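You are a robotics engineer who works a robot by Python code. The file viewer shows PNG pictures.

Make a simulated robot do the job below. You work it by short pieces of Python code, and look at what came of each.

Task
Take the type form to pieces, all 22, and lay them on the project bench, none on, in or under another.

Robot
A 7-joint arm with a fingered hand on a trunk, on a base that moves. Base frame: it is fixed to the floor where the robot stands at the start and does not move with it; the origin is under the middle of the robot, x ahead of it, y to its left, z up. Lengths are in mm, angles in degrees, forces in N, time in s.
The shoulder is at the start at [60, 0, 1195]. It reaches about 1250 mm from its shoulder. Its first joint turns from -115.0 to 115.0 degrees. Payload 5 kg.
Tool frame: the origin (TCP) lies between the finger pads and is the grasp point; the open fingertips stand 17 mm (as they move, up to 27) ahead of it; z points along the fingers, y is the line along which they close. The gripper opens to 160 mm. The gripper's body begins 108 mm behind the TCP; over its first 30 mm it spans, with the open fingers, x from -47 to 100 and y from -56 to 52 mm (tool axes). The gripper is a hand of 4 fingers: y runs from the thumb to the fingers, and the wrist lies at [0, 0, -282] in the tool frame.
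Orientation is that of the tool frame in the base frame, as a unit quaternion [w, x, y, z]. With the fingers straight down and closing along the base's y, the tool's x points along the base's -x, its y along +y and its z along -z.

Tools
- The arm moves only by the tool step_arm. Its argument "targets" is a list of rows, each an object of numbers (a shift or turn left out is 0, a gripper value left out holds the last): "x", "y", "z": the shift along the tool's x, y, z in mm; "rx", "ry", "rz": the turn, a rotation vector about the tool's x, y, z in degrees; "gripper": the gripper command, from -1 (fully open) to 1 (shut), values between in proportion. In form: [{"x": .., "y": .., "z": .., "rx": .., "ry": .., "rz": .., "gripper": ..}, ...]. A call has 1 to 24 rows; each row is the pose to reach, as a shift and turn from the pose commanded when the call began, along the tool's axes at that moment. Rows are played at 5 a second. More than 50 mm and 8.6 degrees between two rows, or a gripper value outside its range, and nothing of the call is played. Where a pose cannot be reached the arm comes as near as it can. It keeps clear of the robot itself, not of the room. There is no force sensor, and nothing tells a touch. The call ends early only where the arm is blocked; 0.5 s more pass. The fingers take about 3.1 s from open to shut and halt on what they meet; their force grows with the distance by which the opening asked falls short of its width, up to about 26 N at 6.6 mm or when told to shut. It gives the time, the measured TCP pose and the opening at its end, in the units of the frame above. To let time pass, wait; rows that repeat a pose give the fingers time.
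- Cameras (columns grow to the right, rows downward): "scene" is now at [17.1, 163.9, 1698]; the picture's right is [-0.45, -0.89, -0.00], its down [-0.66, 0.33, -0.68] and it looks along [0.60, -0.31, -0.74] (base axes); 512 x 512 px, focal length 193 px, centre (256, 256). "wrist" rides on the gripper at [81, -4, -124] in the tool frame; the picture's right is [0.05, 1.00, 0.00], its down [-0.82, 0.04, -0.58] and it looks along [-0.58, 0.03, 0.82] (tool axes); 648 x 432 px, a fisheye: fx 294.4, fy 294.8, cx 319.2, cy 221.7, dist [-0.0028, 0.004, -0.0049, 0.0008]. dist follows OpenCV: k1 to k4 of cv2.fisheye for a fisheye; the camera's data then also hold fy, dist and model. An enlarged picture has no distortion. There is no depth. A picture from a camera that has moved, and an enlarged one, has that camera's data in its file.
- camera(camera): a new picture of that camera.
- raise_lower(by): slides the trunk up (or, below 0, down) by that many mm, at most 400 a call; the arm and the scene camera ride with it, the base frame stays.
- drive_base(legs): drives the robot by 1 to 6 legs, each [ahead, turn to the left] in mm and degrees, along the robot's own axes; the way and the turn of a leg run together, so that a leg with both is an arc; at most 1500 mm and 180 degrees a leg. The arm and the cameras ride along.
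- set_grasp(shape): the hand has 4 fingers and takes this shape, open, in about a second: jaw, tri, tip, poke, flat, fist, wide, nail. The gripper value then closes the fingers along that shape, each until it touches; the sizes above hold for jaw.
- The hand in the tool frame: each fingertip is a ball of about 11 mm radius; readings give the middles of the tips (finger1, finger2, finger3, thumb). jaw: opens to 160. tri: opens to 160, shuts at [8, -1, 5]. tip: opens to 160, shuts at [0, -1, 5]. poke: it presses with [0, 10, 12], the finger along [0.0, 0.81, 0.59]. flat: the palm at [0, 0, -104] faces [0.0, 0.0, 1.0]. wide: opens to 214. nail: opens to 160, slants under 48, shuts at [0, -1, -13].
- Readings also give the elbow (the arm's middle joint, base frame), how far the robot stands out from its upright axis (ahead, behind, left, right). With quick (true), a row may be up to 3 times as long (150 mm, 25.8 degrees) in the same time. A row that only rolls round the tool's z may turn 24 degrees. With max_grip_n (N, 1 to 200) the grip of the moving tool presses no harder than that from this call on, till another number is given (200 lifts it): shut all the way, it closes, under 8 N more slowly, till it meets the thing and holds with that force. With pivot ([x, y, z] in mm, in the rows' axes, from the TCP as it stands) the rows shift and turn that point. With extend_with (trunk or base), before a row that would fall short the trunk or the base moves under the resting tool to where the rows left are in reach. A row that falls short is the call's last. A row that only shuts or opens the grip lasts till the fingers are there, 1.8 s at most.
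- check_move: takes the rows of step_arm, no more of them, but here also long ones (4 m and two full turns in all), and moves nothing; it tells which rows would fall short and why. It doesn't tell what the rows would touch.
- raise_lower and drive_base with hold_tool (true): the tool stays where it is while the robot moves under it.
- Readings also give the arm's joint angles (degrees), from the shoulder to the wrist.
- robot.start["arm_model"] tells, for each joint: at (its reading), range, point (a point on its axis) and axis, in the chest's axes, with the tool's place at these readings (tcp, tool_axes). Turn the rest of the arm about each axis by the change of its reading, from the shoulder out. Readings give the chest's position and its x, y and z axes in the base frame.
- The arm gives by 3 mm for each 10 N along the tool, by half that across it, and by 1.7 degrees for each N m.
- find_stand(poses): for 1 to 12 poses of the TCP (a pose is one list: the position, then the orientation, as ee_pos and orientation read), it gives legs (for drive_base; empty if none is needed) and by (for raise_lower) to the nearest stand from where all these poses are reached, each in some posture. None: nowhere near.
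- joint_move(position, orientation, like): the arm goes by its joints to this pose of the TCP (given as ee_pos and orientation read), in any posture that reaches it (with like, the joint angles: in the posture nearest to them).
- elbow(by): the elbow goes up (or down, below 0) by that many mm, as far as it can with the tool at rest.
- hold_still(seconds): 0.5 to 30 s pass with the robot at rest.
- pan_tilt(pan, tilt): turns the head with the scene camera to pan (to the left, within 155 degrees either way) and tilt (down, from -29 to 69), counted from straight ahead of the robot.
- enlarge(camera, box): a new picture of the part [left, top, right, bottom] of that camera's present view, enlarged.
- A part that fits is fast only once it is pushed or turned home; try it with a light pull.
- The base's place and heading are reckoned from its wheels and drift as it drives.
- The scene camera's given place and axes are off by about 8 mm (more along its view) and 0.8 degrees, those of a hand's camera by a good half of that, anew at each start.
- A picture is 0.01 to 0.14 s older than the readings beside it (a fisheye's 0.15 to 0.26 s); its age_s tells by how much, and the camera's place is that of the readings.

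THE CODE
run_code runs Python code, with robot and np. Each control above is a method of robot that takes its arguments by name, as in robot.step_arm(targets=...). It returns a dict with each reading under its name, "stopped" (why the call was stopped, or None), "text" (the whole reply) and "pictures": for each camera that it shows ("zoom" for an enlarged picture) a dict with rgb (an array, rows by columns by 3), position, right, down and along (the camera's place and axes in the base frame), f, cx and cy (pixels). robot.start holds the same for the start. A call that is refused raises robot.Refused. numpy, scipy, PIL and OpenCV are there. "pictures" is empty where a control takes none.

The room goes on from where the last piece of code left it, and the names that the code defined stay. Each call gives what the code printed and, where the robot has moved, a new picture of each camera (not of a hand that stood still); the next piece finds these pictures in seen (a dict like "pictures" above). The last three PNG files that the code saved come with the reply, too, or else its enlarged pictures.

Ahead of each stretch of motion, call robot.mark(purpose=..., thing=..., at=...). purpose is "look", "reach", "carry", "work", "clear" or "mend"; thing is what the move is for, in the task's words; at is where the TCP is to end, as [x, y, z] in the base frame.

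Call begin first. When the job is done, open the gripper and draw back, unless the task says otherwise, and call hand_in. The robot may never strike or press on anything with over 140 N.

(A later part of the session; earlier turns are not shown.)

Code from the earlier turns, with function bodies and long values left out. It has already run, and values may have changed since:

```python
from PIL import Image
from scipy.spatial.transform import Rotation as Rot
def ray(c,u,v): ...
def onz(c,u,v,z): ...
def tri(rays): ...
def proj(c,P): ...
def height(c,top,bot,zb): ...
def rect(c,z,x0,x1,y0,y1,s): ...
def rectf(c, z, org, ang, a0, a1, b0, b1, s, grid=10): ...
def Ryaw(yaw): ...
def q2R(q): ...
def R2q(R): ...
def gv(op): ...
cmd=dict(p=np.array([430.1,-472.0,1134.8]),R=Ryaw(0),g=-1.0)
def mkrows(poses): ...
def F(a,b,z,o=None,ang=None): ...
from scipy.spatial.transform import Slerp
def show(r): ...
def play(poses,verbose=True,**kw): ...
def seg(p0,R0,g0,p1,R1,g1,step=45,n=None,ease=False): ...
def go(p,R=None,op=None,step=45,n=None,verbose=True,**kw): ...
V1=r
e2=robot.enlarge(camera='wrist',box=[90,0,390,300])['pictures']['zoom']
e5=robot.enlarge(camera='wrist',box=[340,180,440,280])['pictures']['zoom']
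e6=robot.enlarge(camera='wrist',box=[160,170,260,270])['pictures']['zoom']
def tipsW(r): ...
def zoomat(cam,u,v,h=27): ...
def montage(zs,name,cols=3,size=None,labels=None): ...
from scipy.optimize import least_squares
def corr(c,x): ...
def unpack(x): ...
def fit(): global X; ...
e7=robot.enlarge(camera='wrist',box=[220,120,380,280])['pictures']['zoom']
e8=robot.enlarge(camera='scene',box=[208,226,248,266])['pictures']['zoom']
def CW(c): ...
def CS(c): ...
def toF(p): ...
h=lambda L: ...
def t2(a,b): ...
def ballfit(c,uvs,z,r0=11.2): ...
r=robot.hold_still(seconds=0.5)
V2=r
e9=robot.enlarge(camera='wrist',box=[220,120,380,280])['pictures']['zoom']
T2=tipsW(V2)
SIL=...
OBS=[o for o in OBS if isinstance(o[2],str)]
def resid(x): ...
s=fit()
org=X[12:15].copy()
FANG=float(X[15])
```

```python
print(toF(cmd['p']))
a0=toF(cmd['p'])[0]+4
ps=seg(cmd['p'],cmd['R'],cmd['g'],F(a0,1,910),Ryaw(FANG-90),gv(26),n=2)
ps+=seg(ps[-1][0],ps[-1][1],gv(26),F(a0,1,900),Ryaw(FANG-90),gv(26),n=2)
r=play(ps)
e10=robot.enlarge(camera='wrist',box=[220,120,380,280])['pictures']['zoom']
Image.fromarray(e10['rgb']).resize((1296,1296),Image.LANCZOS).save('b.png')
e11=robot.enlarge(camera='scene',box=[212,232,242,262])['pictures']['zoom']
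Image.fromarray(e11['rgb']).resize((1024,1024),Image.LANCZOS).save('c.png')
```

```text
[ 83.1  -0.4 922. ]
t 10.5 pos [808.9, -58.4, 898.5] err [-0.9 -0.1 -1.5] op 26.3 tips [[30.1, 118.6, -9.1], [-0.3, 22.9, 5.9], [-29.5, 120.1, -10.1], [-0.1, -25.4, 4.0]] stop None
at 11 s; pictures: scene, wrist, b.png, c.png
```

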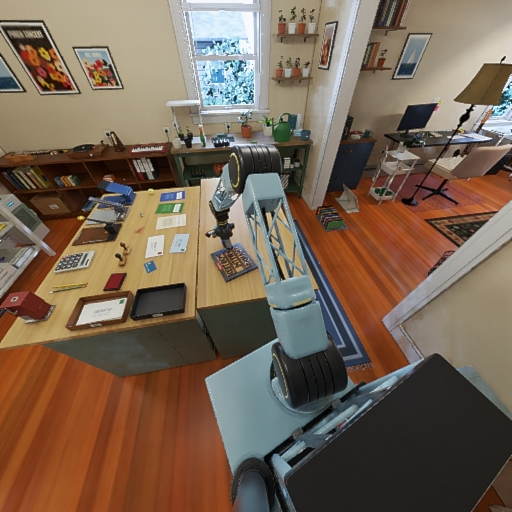

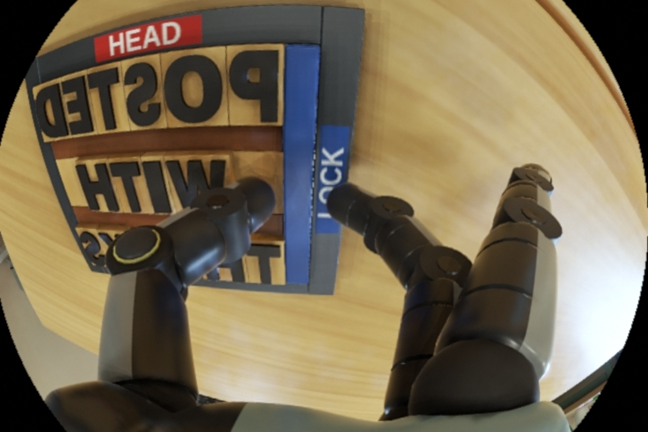

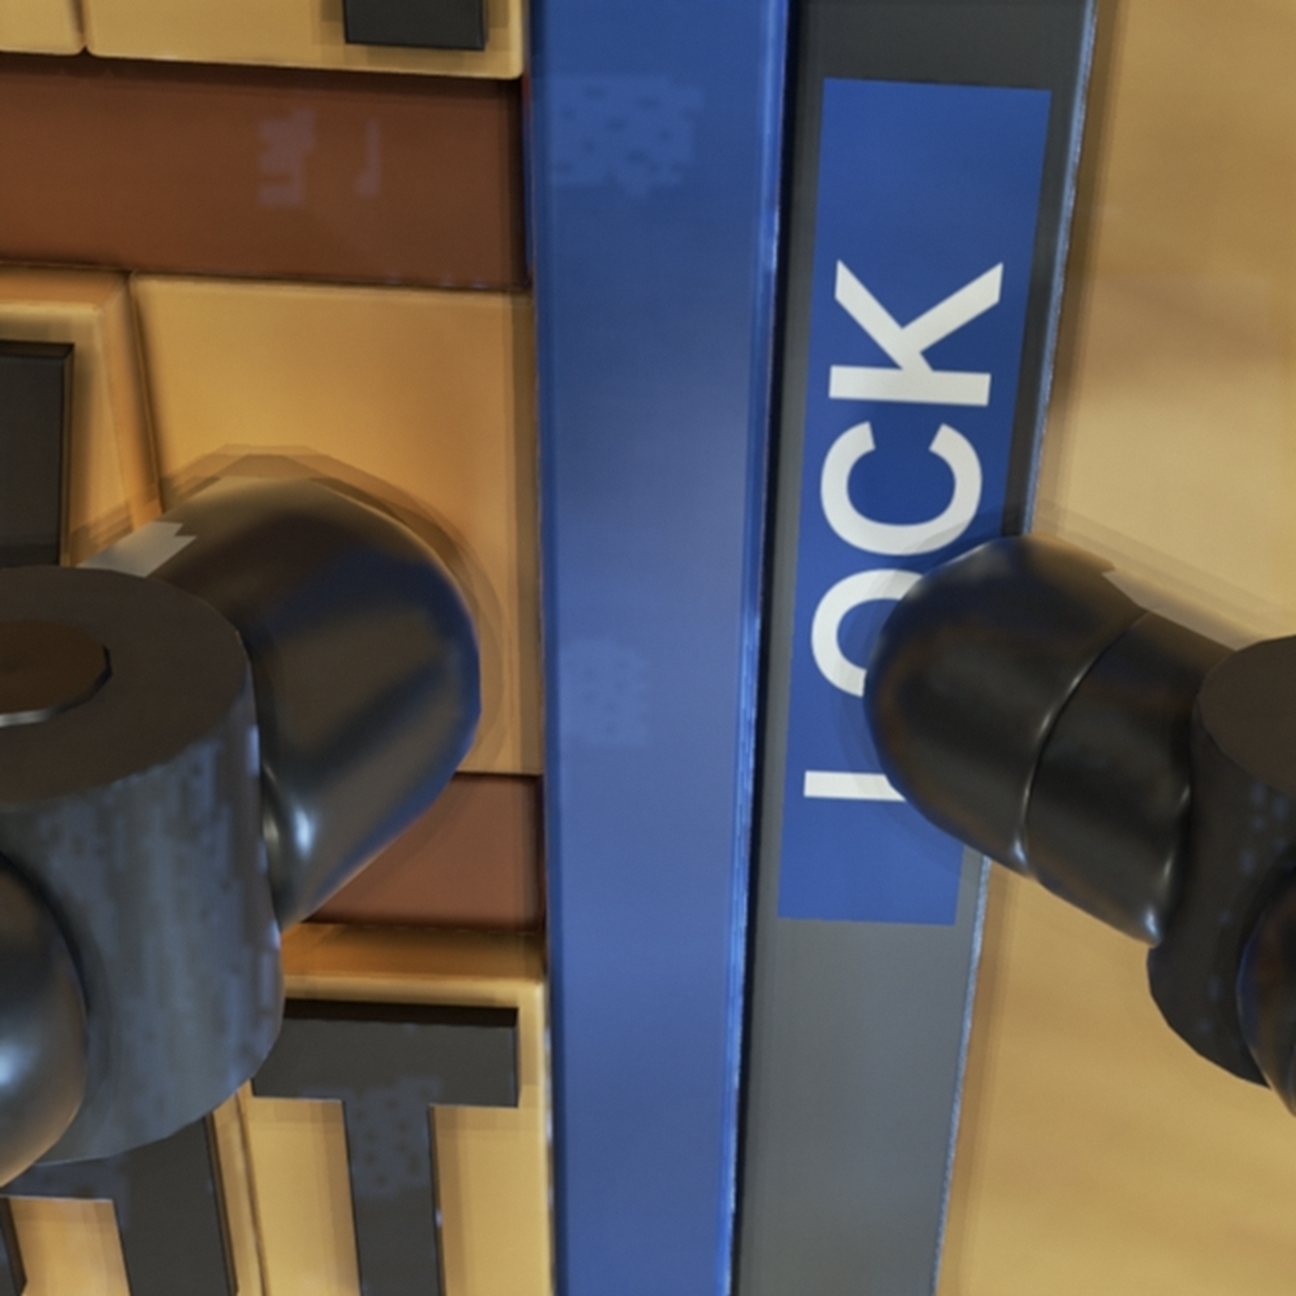

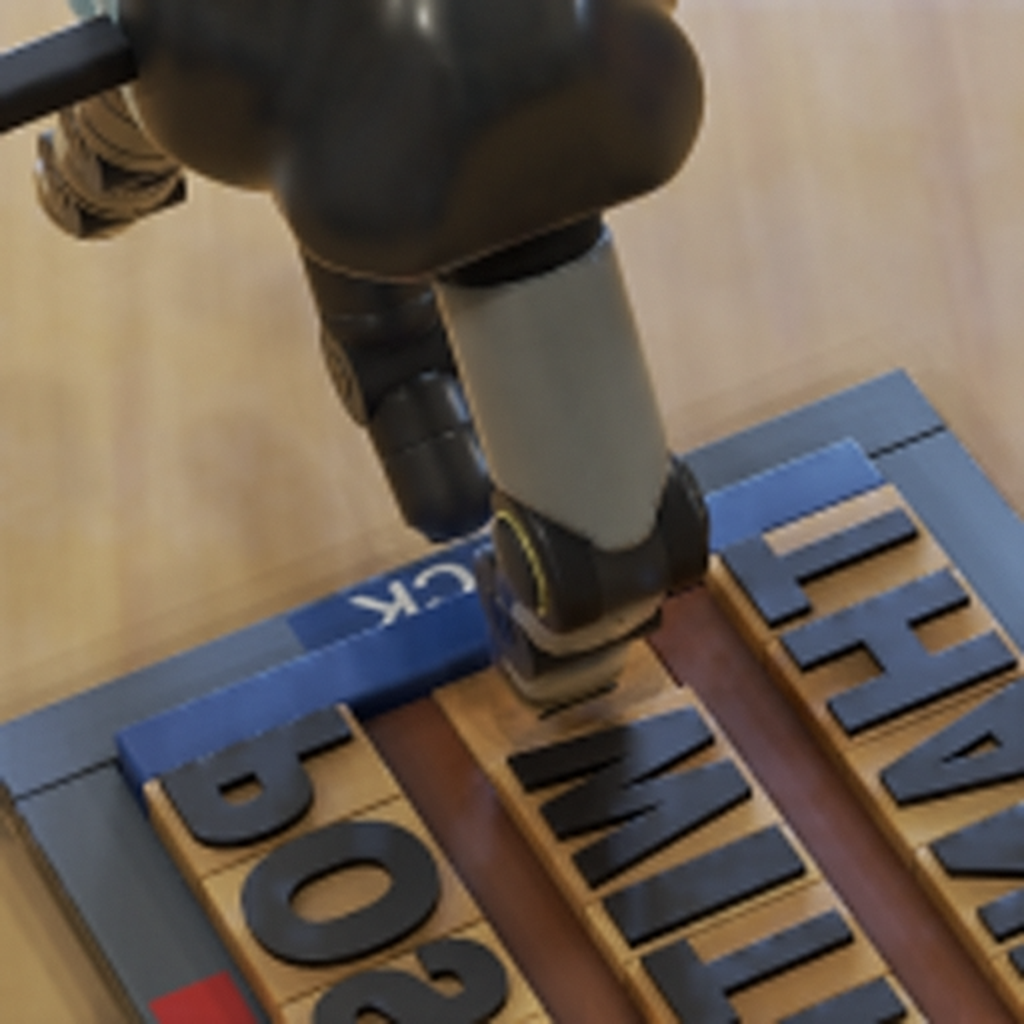

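```python
V3=r
zw3=[zoomat('wrist',*p) for p in [(365,27),(333,294),(27,70)]]
montage(zw3,'a.png',2)
P=unpack(X)
for z,n in zip(zw3,('c1','c2','c4')): print(n,proj(CW(z),P[n]))
```

```text
c1 [[341.1 153.9]]
c2 [[329.  357.6]]
c4 [[ 72.3 479.4]]
at 11 s; pictures: a.png
```

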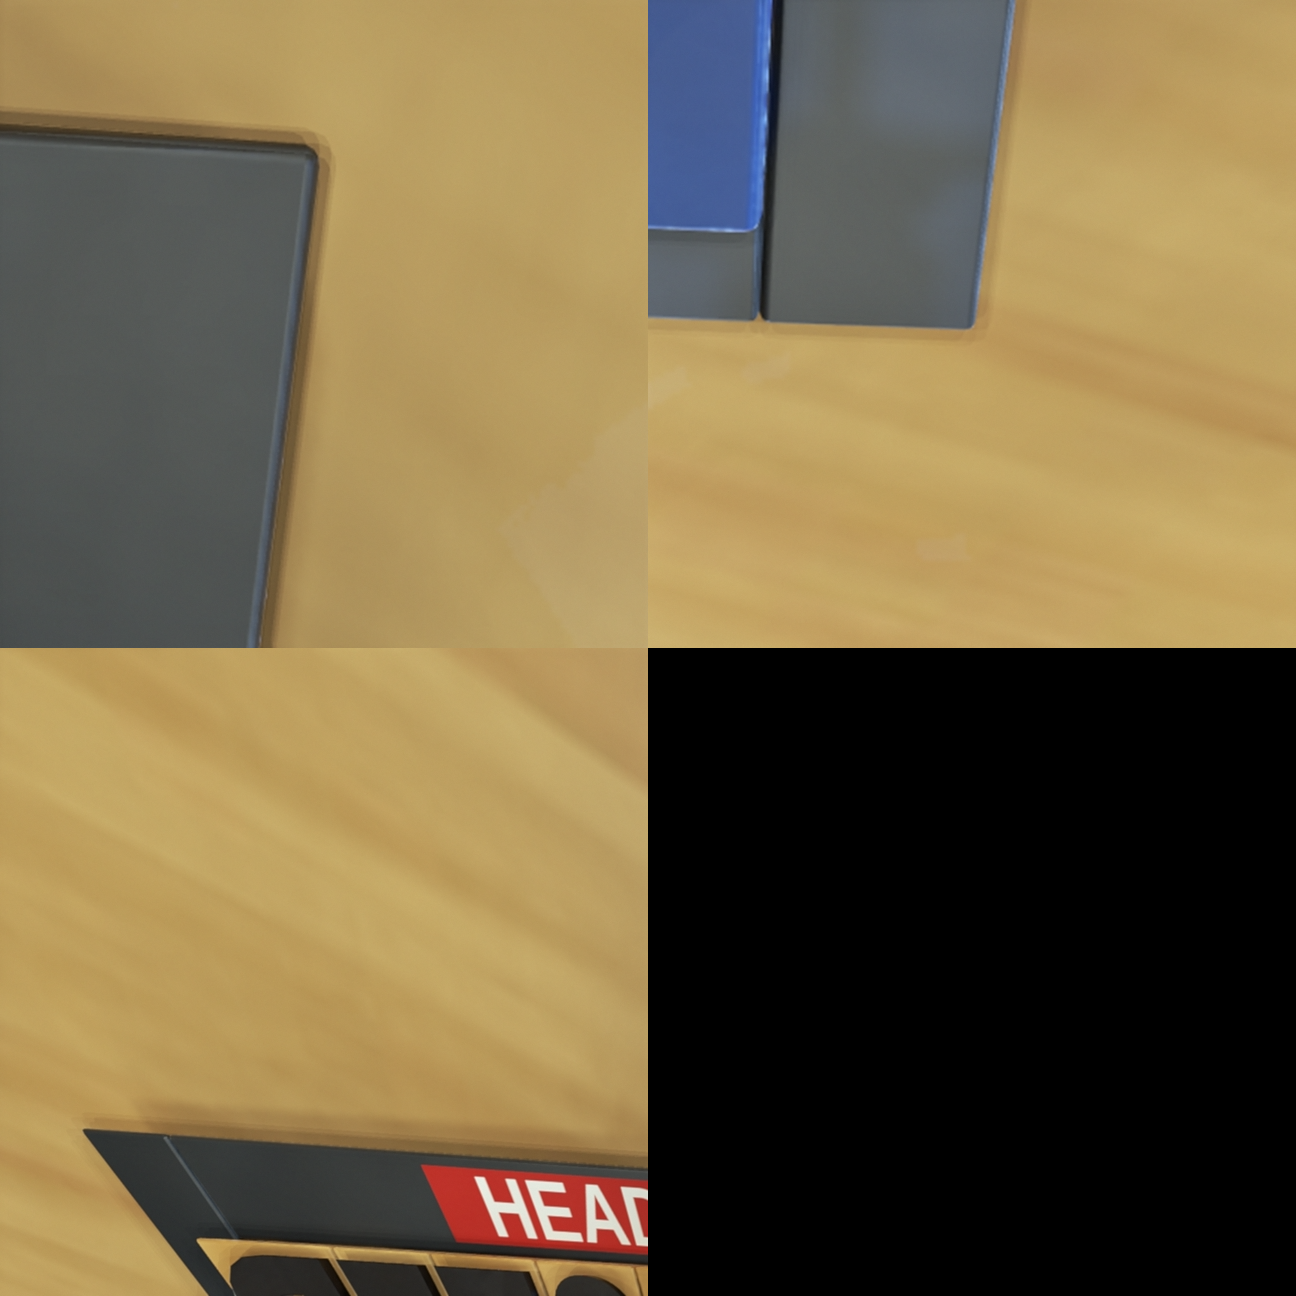

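```python
for z,n,uv in [(zw3[0],'c1',(317,148)),(zw3[1],'c2',(326,328)),(zw3[2],'c4',(83,481))]:
    OBS.append(('w',z,n,uv,0.5))
T3=tipsW(V3)
SIL+=[(e10,T3[3],h([(480,680),(470,625),(440,570),(390,520),(465,745),(425,812)]),1),
     (e10,T3[1],h([(865,690),(880,628),(920,577),(970,548),(877,755),(910,803)]),0)]
x0=X.copy();s=fit();print(s.fun)
org=X[12:15].copy();FANG=float(X[15])
for c,p,uv,th in SIL: print(ballfit(CW(c),uv,p[2],12.5 if th else 11),toF(p))
print('bar far right top',t2((CW(e7),770/2,1149/2),(CS(e8),760/2,481/2)))
print('T3 shoulder inner',t2((CW(e10),545/2,980/2),(CS(e11),712/2,557/2)))
print('reglet1 corner',t2((CW(e10),527/2,292/2),(CS(e11),433/2,690/2)))
print('thumb nail scene', proj(CS(e11),T3[3])*2, proj(CS(e11),T3[1])*2)
```

```text
scene [ 5.15  1.15 -7.51  0.06  0.44  0.53] wrist [10.67 -1.04  3.7  -0.54 -0.19 -0.46]
chase [721.38 -63.8  872.58   2.85 227.18 192.62] sd [0.82 1.49 2.36 0.23 1.06 0.9 ] [ 349.81 -381.94   11.21   15.71   12.28] cost 44.144698423826014
[ 1.   0.2 -0.9  0.1  0.9  1.1  3.6 -0.3  0.9 -1.6 -0.5 -1.3  0.3  0.4
 -0.2  0.  -2.6 -0.2 -1.2 -1.4  0.8  1.5 -1.2 -1.3  0.2  0.2 -0.3  0.3
  0.4  0.2 -0.4  0.5 -0.5  0.2  0.3  0.1 -0.3 -1.3  0.3  0.6  0.1  0.2
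 -0.6  0.   0.  -0.9  1.2  0.  -1.5 -0.1 -0.2 -0.9  2.9  1.2 -0.1  1.7
  0.2  3.2  0.7 -0.2 -0.  -0.9 -0.  -0.3 -0.4 -0.7 -1.  -0.2  0.3  1.4
  1.3  1.1  0.7  1.1  0.8  0.5  0.4  0.3  0.3  0.2  0.3 -1.2 -0.9 -0.6
 -0.4 -1.3 -1.4]
(array([ 62.3,  -1.7, 916.4]), np.float64(12.0), np.float64(0.04)) [ 62.5  -0.7 916.4]
(array([ 99.4,  -1.3, 916. ]), np.float64(10.8), np.float64(0.01)) [101.4  -1.6 916. ]
(array([ 62.5,   1. , 894.6]), np.float64(12.5), np.float64(0.02)) [ 62.3   1.  894.6]
(array([111.2,   1.4, 892.5]), np.float64(10.5), np.float64(0.02)) [110.6   0.7 892.5]
bar far right top (array([ 92.7, -74.5, 881.4]), np.float64(1.0))
T3 shoulder inner (array([ 77.5, -36.2, 880.4]), np.float64(0.5))
reglet1 corner (array([ 76.6,  21.5, 876.5]), np.float64(0.2))
thumb nail scene [[557.1 628.7]] [[450.8 477.4]]
at 11 s; pictures: none, as the robot has not moved
```

```python
p=cmd['p'].copy()
for z in (895,892.5,890.5):
    r=go([p[0],p[1],z],n=1)
    if r['ee_pos'][2]-z>-0.3: break
e12=robot.enlarge(camera='wrist',box=[220,120,380,280])['pictures']['zoom']
Image.fromarray(e12['rgb']).resize((1296,1296),Image.LANCZOS).save('b.png')
e13=robot.enlarge(camera='scene',box=[212,232,242,262])['pictures']['zoom']
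Image.fromarray(e13['rgb']).resize((1024,1024),Image.LANCZOS).save('c.png')
```

```text
t 11.0 pos [809.5, -59.3, 897.0] err [-0.3 -1.   2. ] op 26.5 tips [[30.1, 118.6, -9.1], [-0.3, 22.9, 5.9], [-29.5, 120.1, -10.1], [0.1, -25.0, 4.9]] stop None
at 11 s; pictures: scene, wrist, b.png, c.png
```

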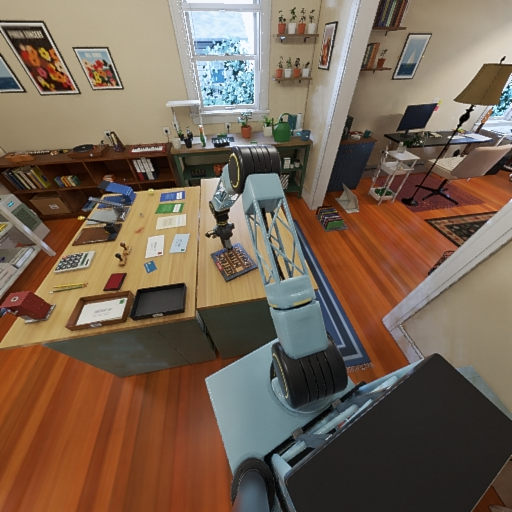

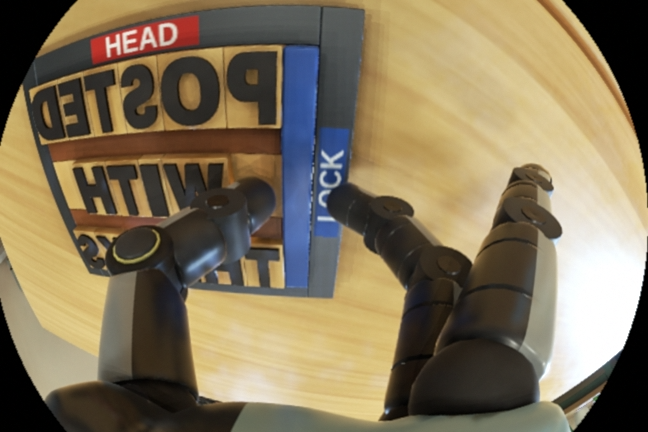

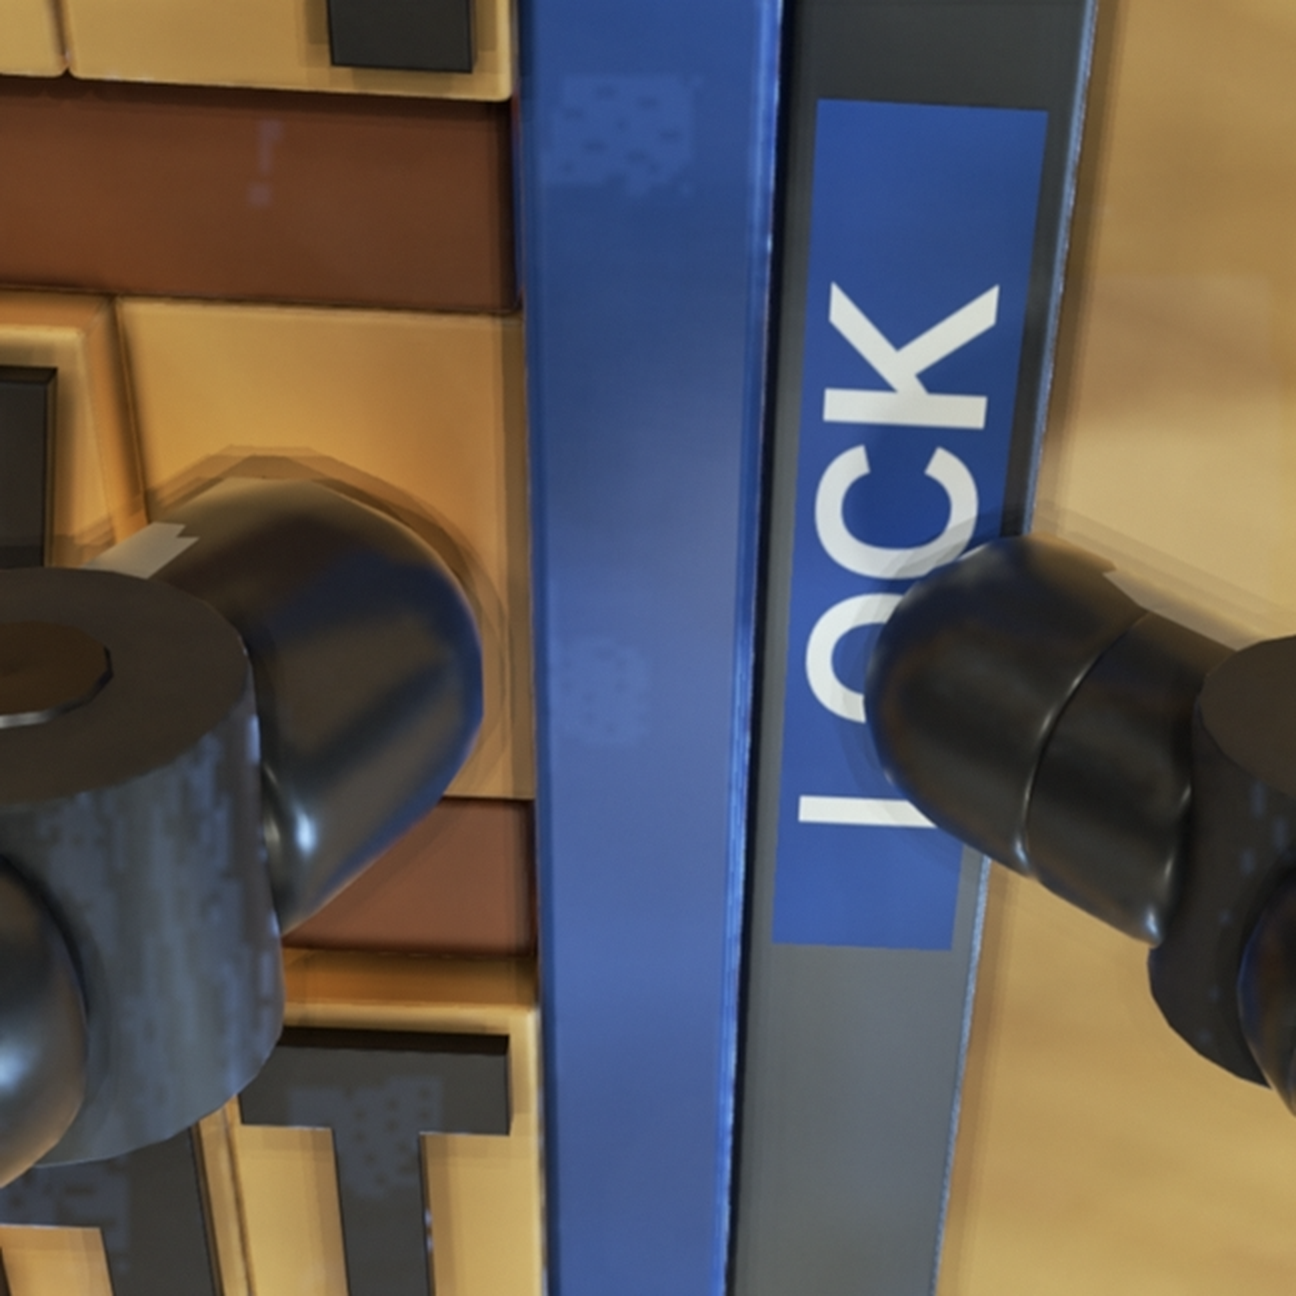

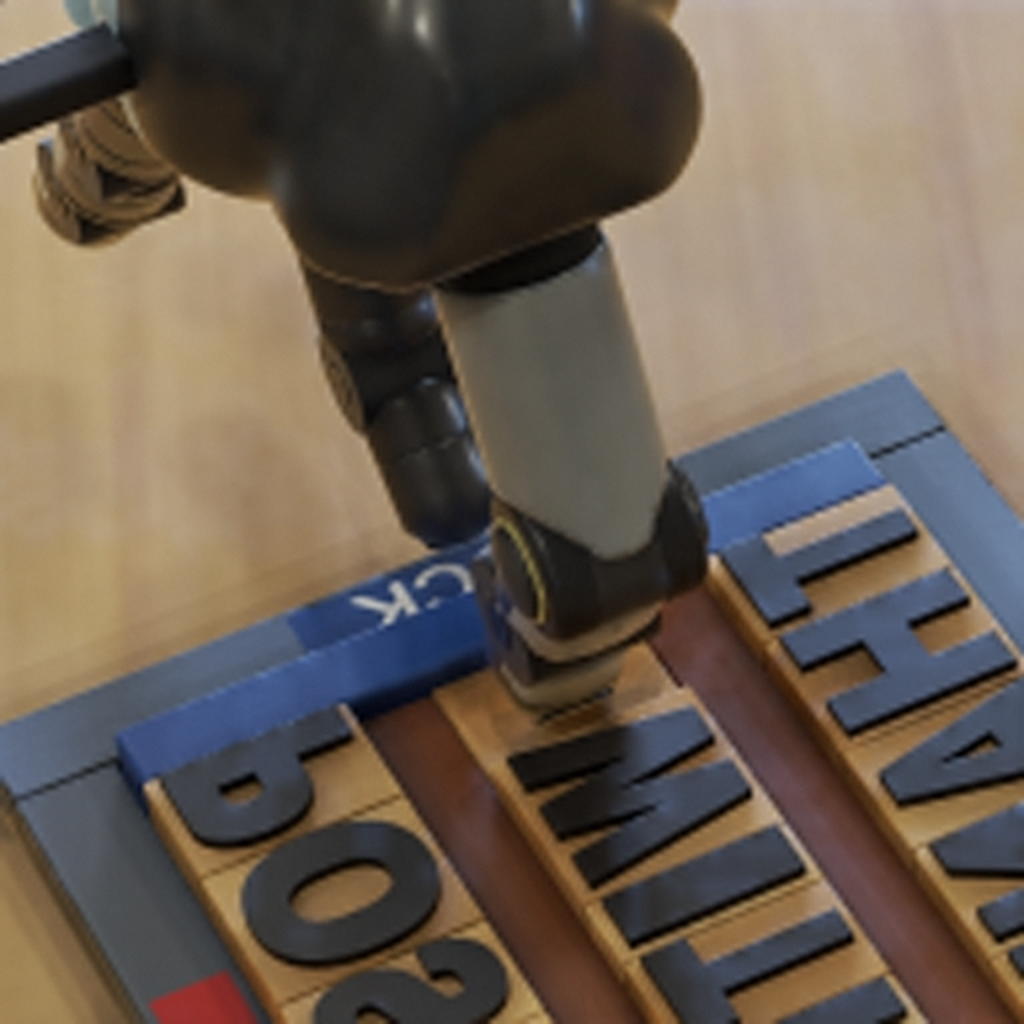

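```python
r=robot.hold_still(seconds=0.5);show(r);print(r['orientation'])
e13=robot.enlarge(camera='scene',box=[220,244,236,260])['pictures']['zoom']
Image.fromarray(e13['rgb']).resize((768,768),Image.LANCZOS).save('c.png')
```

```text
t 11.5 pos [809.7, -59.3, 896.9] err [-0.1 -1.   1.9] op 27.0 tips [[30.1, 118.6, -9.1], [-0.3, 22.9, 5.9], [-29.5, 120.1, -10.1], [0.1, -25.0, 4.9]] stop None
[-0.003, 0.69, 0.723, -0.003]
at 12 s; pictures: scene, wrist, c.png
```

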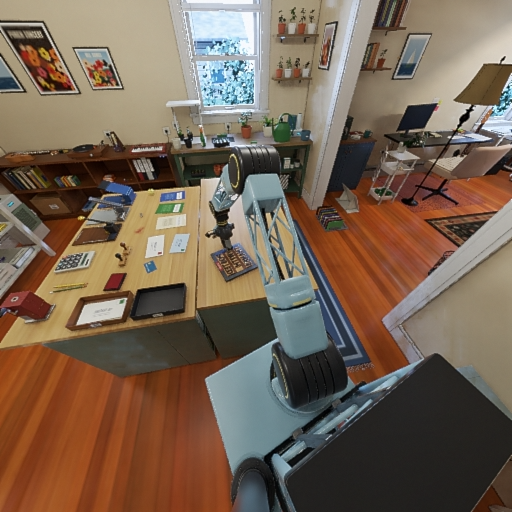

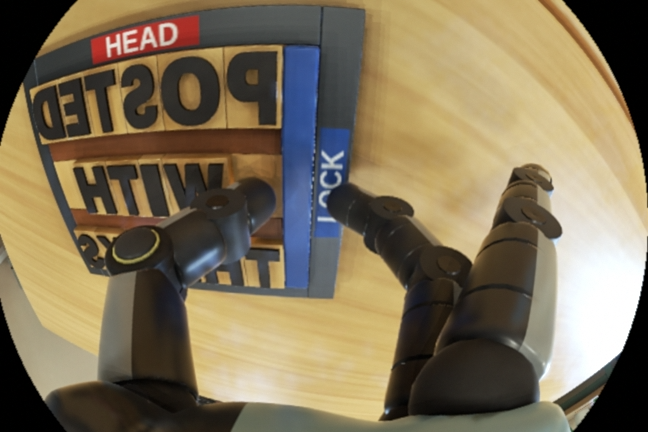

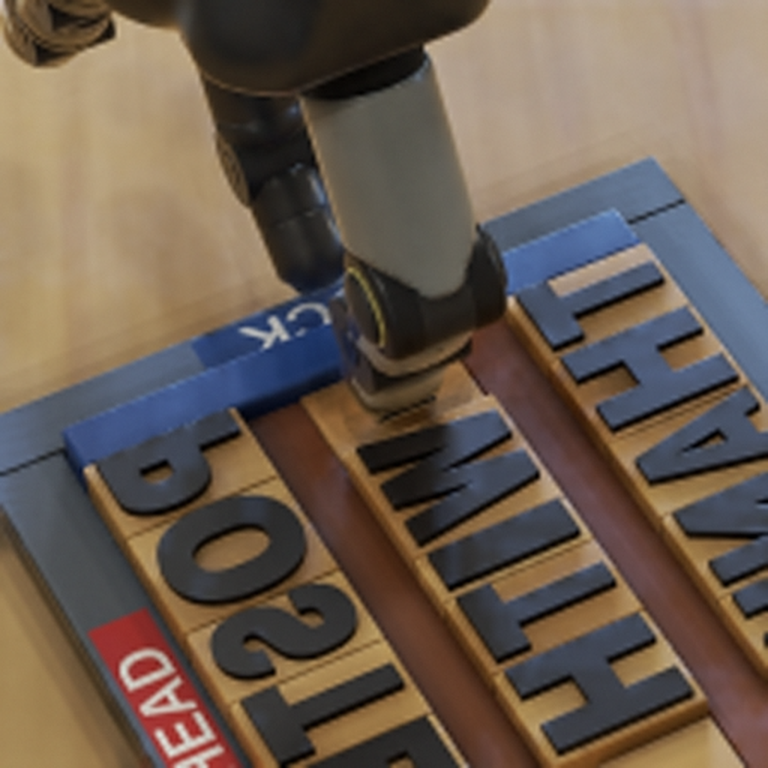

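```python
p=cmd['p'].copy();R=cmd['R']
robot.mark(purpose='work',thing='lock bar',at=[float(p[0]),float(p[1]),930.])
r=play([([p[0],p[1],897.5],R,gv(26)),([p[0],p[1],897.5],R,1.0)],max_grip_n=14)
r=play([([p[0],p[1],z],R,1.0) for z in (900,904,909,915)])
e12=robot.enlarge(camera='wrist',box=[220,120,380,280])['pictures']['zoom']
e13=robot.enlarge(camera='scene',box=[208,226,248,266])['pictures']['zoom']
```

```text
t 13.6 pos [810.2, -59.8, 898.0] err [ 0.4 -1.5  0.5] op 2.3 tips [[30.4, 114.5, -6.3], [0.4, 7.1, 5.1], [-30.6, 113.9, -5.5], [-0.3, -12.2, 3.5]] stop None
t 15.0 pos [810.6, -58.5, 913.3] err [ 0.8 -0.2 -1.7] op 0.0 tips [[29.9, 99.1, 2.7], [0.0, 5.7, 4.6], [-30.5, 98.4, 3.4], [-0.3, -12.2, 3.5]] stop None
at 15 s; pictures: scene, wrist, 061_zoom.png, 062_zoom.png
```

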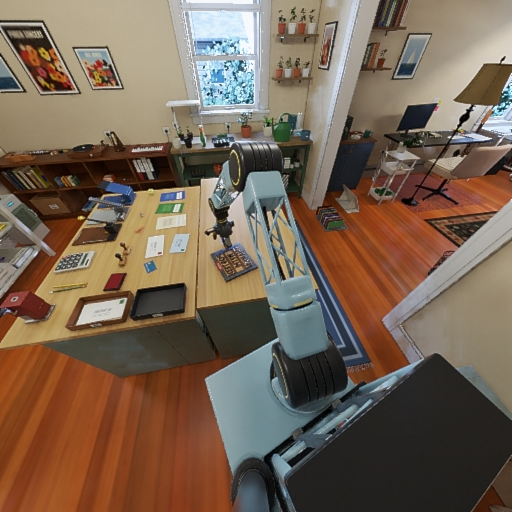

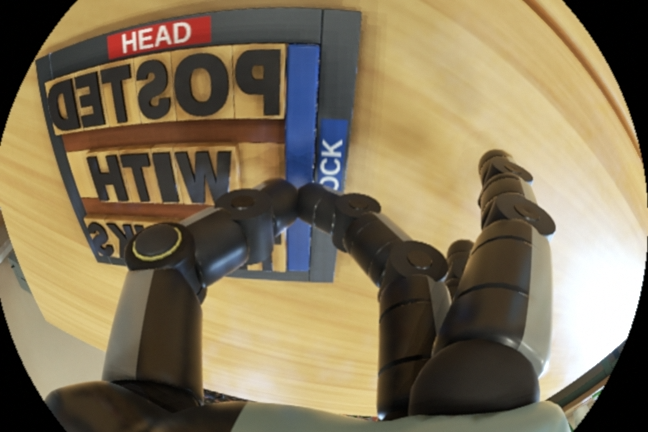

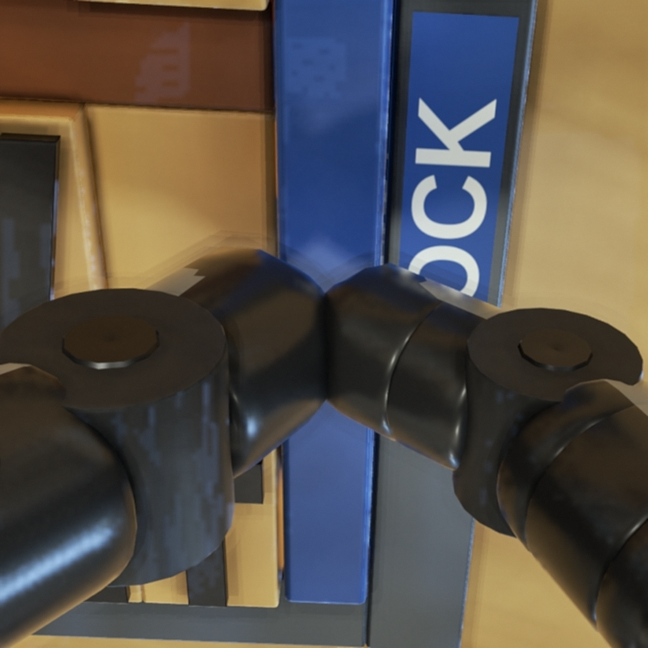

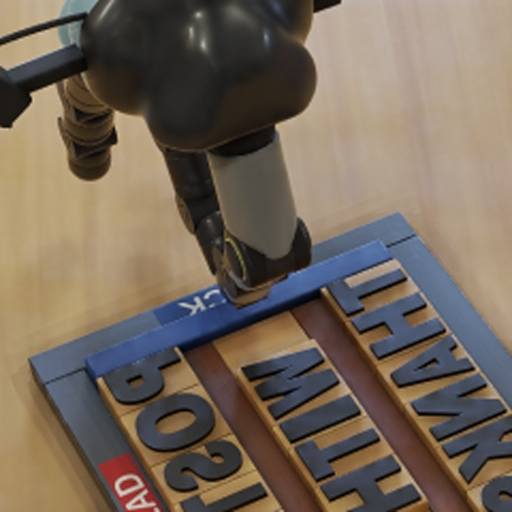

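```python
def inTool(c,rd,u,v,x):
    R=q2R(rd['orientation']);o,d=ray(c,u,v)
    o=R.inv().apply(o-np.array(rd['ee_pos']));d=R.inv().apply(d)
    return o+d*(x-o[0])/d[0]
for x in (11,13,15):
    print('x',x)
    print(' nail: finger DIP',inTool(CW(e5),V1,568,263,x),'thumb DIP',inTool(CW(e6),V1,92,270,x+1.5))
    print(' tip22: finger DIP',inTool(CW(e9),V2,1258/2,712/2,x),'thumb DIP',inTool(CW(e9),V2,45/2,675/2,x+1.5))
print(V1['fingertips'],V2['fingertips'])
for x in (4,5,6,7): print('nail corner',x,inTool(CW(e5),V1,135,146,x),inTool(CW(e5),V1,170,141,x),inTool(CW(e6),V1,462,150,x))
print('ball',inTool(CW(e5),V1,203,272,0),inTool(CW(e6),V1,420,300,0))
def vheight(c,top,bot,zb):
    return height(c,top,bot,zb)
print('T3 over reglet',vheight(CW(e10),(545/2,985/2),(541/2,930/2),876.5))
print('W over reglet1',vheight(CW(e10),(100/2,310/2),(130/2,272/2),876.5))
ez=robot.enlarge(camera='scene',box=[222,260,250,288])['pictures']['zoom']
Image.fromarray(ez['rgb']).resize((1280,1280),Image.LANCZOS).save('a.png')
```

```text
x 11
 nail: finger DIP [ 11.   60.2 -19. ] thumb DIP [ 12.5 -53.3 -23.7]
 tip22: finger DIP [ 11.   34.5 -11.4] thumb DIP [ 12.5 -34.1 -16.2]
x 13
 nail: finger DIP [ 13.   58.7 -21.9] thumb DIP [ 14.5 -51.5 -26.5]
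 tip22: finger DIP [ 13.   33.7 -14.5] thumb DIP [ 14.5 -32.9 -19.3]
x 15
 nail: finger DIP [ 15.   57.2 -24.9] thumb DIP [ 16.5 -49.7 -29.4]
 tip22: finger DIP [ 15.   32.8 -17.7] thumb DIP [ 16.5 -31.7 -22.4]
[[29.9, 120.6, -11.2], [-0.4, 34.0, -10.6], [-29.7, 120.7, -10.7], [1.0, -38.0, -11.3]] [[30.1, 118.6, -9.1], [-0.9, 16.7, 5.1], [-29.5, 120.1, -10.1], [0.0, -22.2, 4.7]]
nail corner 4 [ 4.  33.   5.3] [ 4.  36.1  6.4] [  4.  -36.9  10.9]
nail corner 5 [ 5.  32.7  3.7] [ 5.  35.7  4.8] [  5.  -36.3   9.2]
nail corner 6 [ 6.  32.3  2. ] [ 6.  35.4  3.1] [  6.  -35.8   7.5]
nail corner 7 [ 7.  32.   0.4] [ 7.  35.   1.5] [  7.  -35.2   5.8]
ball [ 0.  37.7 -6.9] [  0.  -36.   -7.9]
T3 over reglet (np.float64(6.766143178426773), [0.5325675164055791, 0.5325675164055425])
W over reglet1 (np.float64(6.795560256322119), [0.09873445176877778, 0.09873445176874529])
at 15 s; pictures: a.png
```

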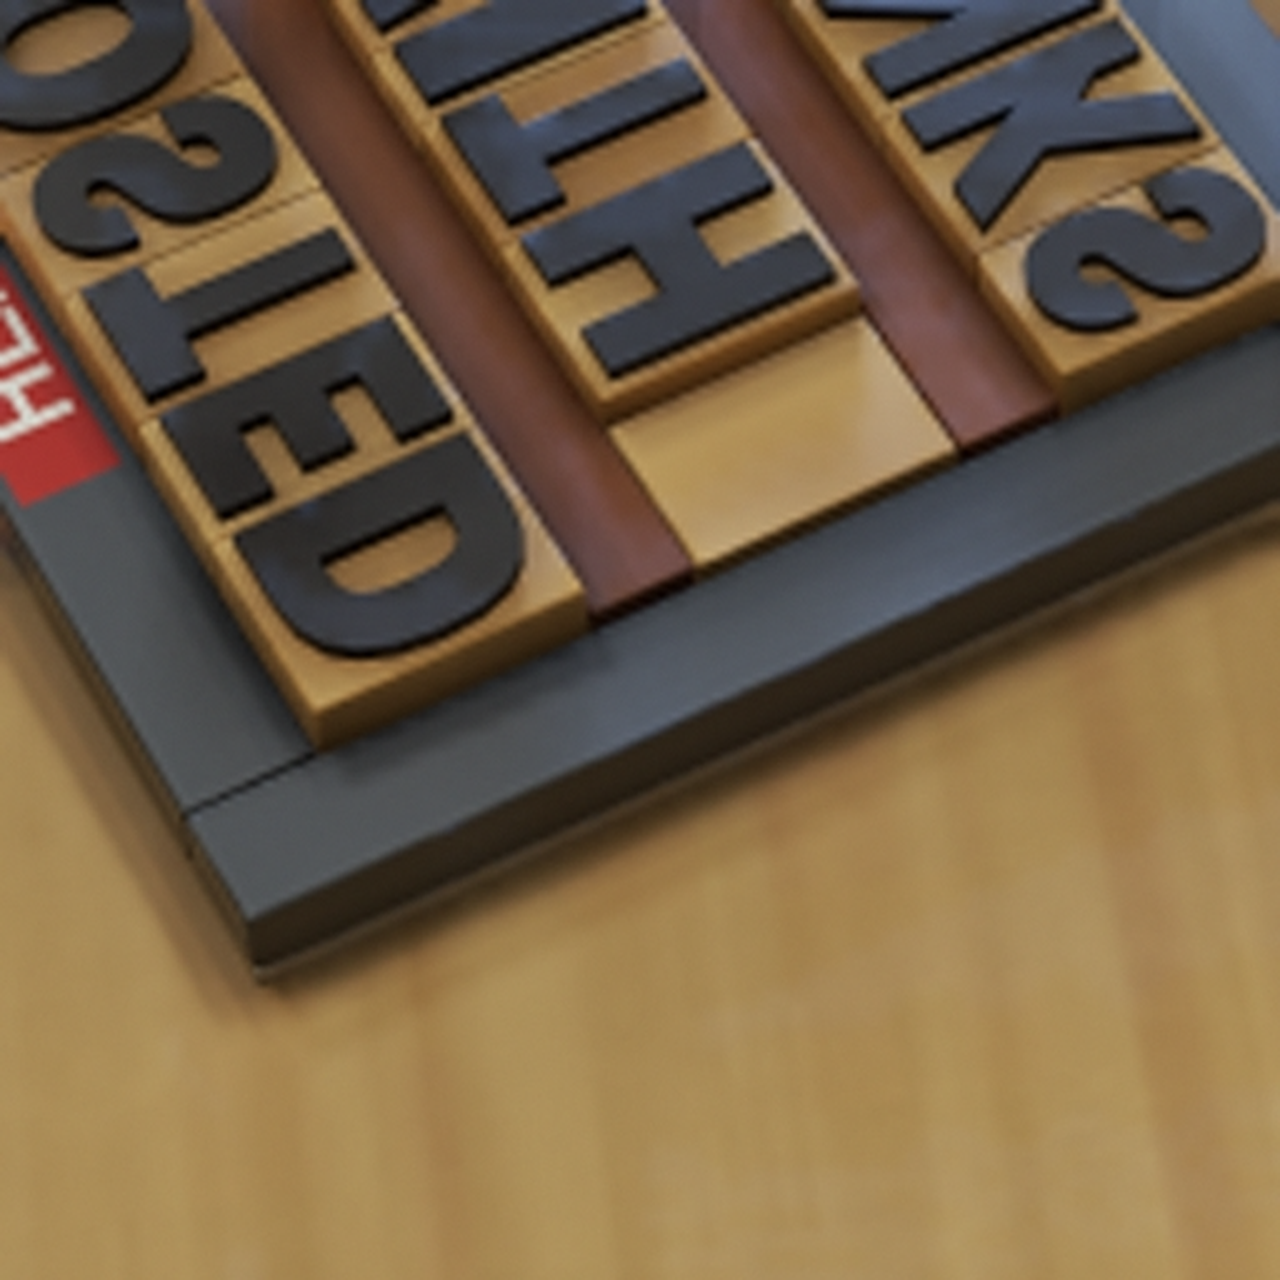

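```python
robot.mark(purpose='mend',thing='lock bar',at=[float(v) for v in F(85.5,1.7,893)])
R0=cmd['R'];R1=Ryaw(FANG);p0=cmd['p'].copy();p1=F(85.5,1.7,935)
sl=Slerp([0,1],Rot.concatenate([R0,R1]))
ps=[]
for i in range(1,15):
    t=min(1,i/12);p=p0+(p1-p0)*min(1,i/4)
    ps.append((p,sl(t),-1.0 if i>1 else 0.7))
ps+=[(F(85.5,1.7,z),R1,-1.0) for z in (922,910,903)]
r=play(ps);V4=r
e14=robot.enlarge(camera='wrist',box=[90,120,210,240])['pictures']['zoom']
e15=robot.enlarge(camera='wrist',box=[390,130,510,250])['pictures']['zoom']
e16=robot.enlarge(camera='scene',box=[200,220,260,280])['pictures']['zoom']
```

```text
t 18.9 pos [806.8, -58.4, 902.0] err [ 0.1 -0.6 -1. ] op 159.9 tips [[29.7, 124.7, -14.4], [-0.7, 91.0, 7.3], [-30.1, 125.2, -14.6], [0.4, -93.5, 3.4]] stop None
at 19 s; pictures: scene, wrist, 066_zoom.png, 067_zoom.png, 068_zoom.png
```

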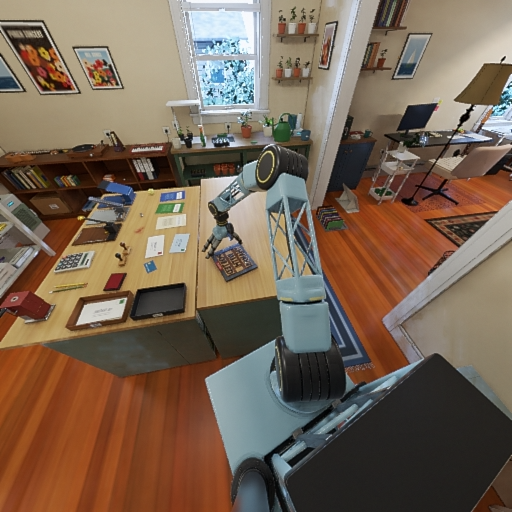

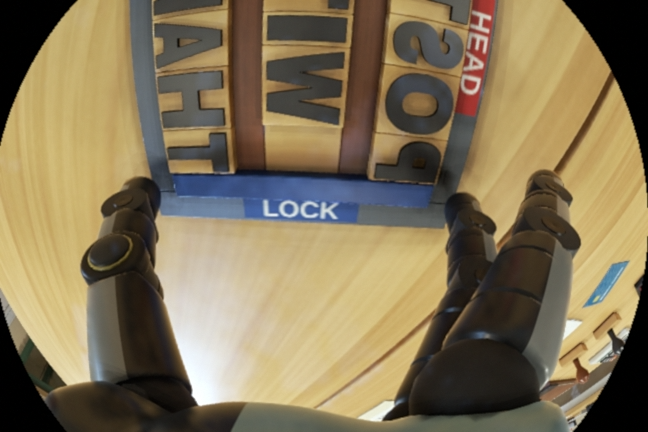

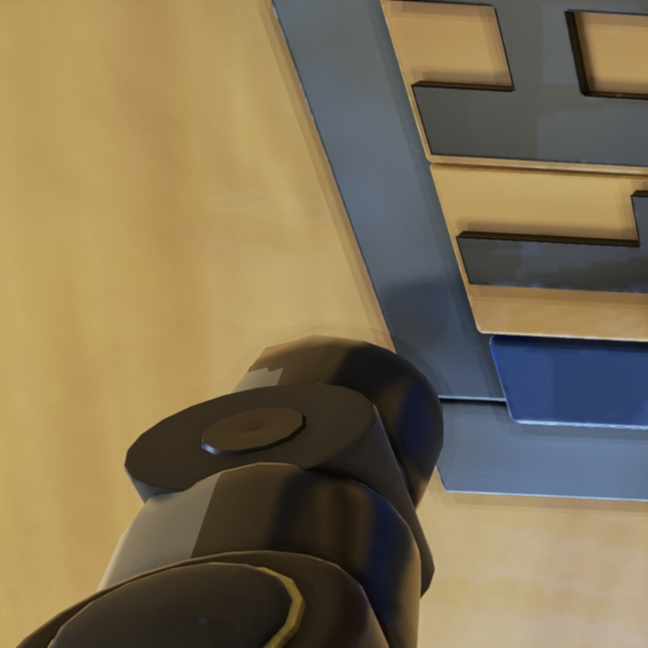

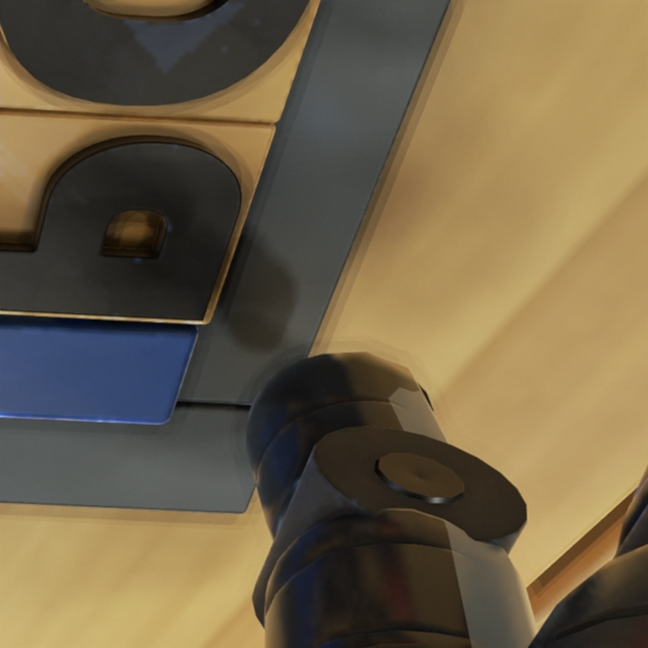

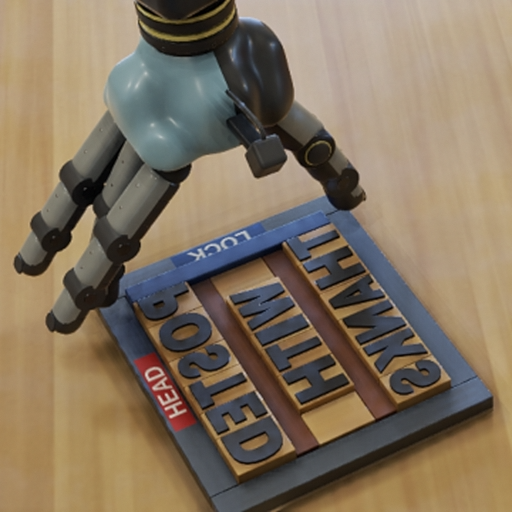

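```python
OBS+=[('w',e14,'c2',(445,491),0.5),('w',e15,'c1',(246,512),0.5)]
T4=tipsW(V4)
SIL+=[(e14,T4[3],[(443,425),(437,395),(415,365),(385,345),(438,460)],1),(e15,T4[1],[(247,430),(255,400),(275,375),(300,359),(252,460)],0)]
x0=X.copy();s=fit();print(s.fun)
org=X[12:15].copy();FANG=float(X[15])
for c,p,uv,th in SIL: print(ballfit(CW(c),uv,p[2],12.5 if th else 11),toF(p))
for z in (X[14]+8,):
    print('bar right end',toF(onz(CW(e14),490,337,z)),toF(onz(CW(e14),512,421,z)))
    print('bar left end',toF(onz(CW(e15),197,326,z)),toF(onz(CW(e15),170,422,z)))
print(toF(cmd['p']))
```

```text
scene [ 5.11  0.78 -9.99  0.08  0.44  0.5 ] wrist [10.34 -0.48  1.83 -0.55 -0.24 -0.48]
chase [720.71 -63.28 874.46   2.87 227.31 192.81] sd [0.46 0.44 0.83 0.21 0.97 0.81] [ 349.29 -382.32   11.24   15.88   12.3 ] cost 56.06837276552325
[ 1.   0.2 -1.2  0.2  0.9  1.   3.4 -0.2  0.5 -1.6 -0.7 -1.4  0.3  0.4
 -0.2 -0.3 -2.7 -0.2 -1.1 -1.2  0.8  1.5 -1.3 -1.3  0.3  0.3 -0.5  0.3
  0.5  0.2 -0.3  0.4 -0.5  0.2  0.3  0.1 -0.3 -1.4  0.3  0.7  0.1  0.2
 -0.7  0.   0.  -1.2  1.  -0.  -1.4 -0.1 -0.2 -0.8  2.8  1.1 -0.3  1.5
  0.1  3.3  0.7 -0.2  0.1 -1.  -0.1 -0.8 -1.2  0.2  0.1  1.3  0.9 -0.9
 -1.1 -1.4 -1.6 -0.6  0.2  1.8  1.6  1.2  0.6  1.7  1.4 -0.2 -0.3 -0.5
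 -0.3 -0.2  0.2 -0.8 -0.8 -0.7 -0.6 -0.9 -0.9  1.1  1.3  1.4  1.4  1.2
 -1.1 -0.5 -0.   0.4 -1.7]
(array([ 62.1,  -2.9, 916.4]), np.float64(12.2), np.float64(0.04)) [ 63.1  -1.3 916.4]
(array([ 99.6,  -2.5, 916. ]), np.float64(10.9), np.float64(0.01)) [102.   -2.2 916. ]
(array([ 62.2,  -0.2, 894.6]), np.float64(12.6), np.float64(0.02)) [ 62.9   0.4 894.6]
(array([111.6,   0.3, 892.5]), np.float64(10.6), np.float64(0.01)) [111.2   0.1 892.5]
(array([ 85.3, -92. , 898.6]), np.float64(13.1), np.float64(0.05)) [ 86.  -92.9 898.6]
(array([ 84.9,  92.2, 894.7]), np.float64(10.8), np.float64(0.01)) [ 86.8  91.6 894.7]
bar right end [ 78.1 -75.6 882.5] [ 93.4 -76.  882.5]
bar left end [ 76.9  75.3 882.5] [ 92.1  76.  882.5]
[ 86.1   1.1 903. ]
at 19 s; pictures: none, as the robot has not moved
```

```python
def Rt(yaw,rx=0): return Ryaw(yaw)*Rot.from_euler('x',rx,degrees=True)
R1=Rt(FANG,-0.6)
robot.mark(purpose='reach',thing='lock bar',at=[float(v) for v in F(86.3,1,892.3)])
r=play([(F(86.3,1,896),R1,-1.0),(F(86.3,1,892.3),R1,-1.0)])
r=play([(F(86.3,1,892.3),R1,1.0)],max_grip_n=12)
e14=robot.enlarge(camera='wrist',box=[90,120,210,240])['pictures']['zoom']
e15=robot.enlarge(camera='wrist',box=[390,130,510,250])['pictures']['zoom']
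e16=robot.enlarge(camera='scene',box=[200,220,260,280])['pictures']['zoom']
```

```text
t 19.8 pos [807.9, -58.8, 892.0] err [ 1.  -0.8 -0.3] op 159.9 tips [[29.7, 124.7, -14.4], [-0.7, 91.0, 7.3], [-30.1, 125.2, -14.6], [0.4, -93.5, 3.4]] stop None
t 20.6 pos [808.0, -59.2, 891.7] err [ 1.1 -1.2 -0.6] op 146.9 tips [[29.7, 124.7, -14.4], [0.2, 85.6, 6.0], [-30.1, 125.2, -14.6], [-0.1, -87.2, 2.7]] stop None
at 21 s; pictures: scene, wrist, 072_zoom.png, 073_zoom.png, 074_zoom.png
```

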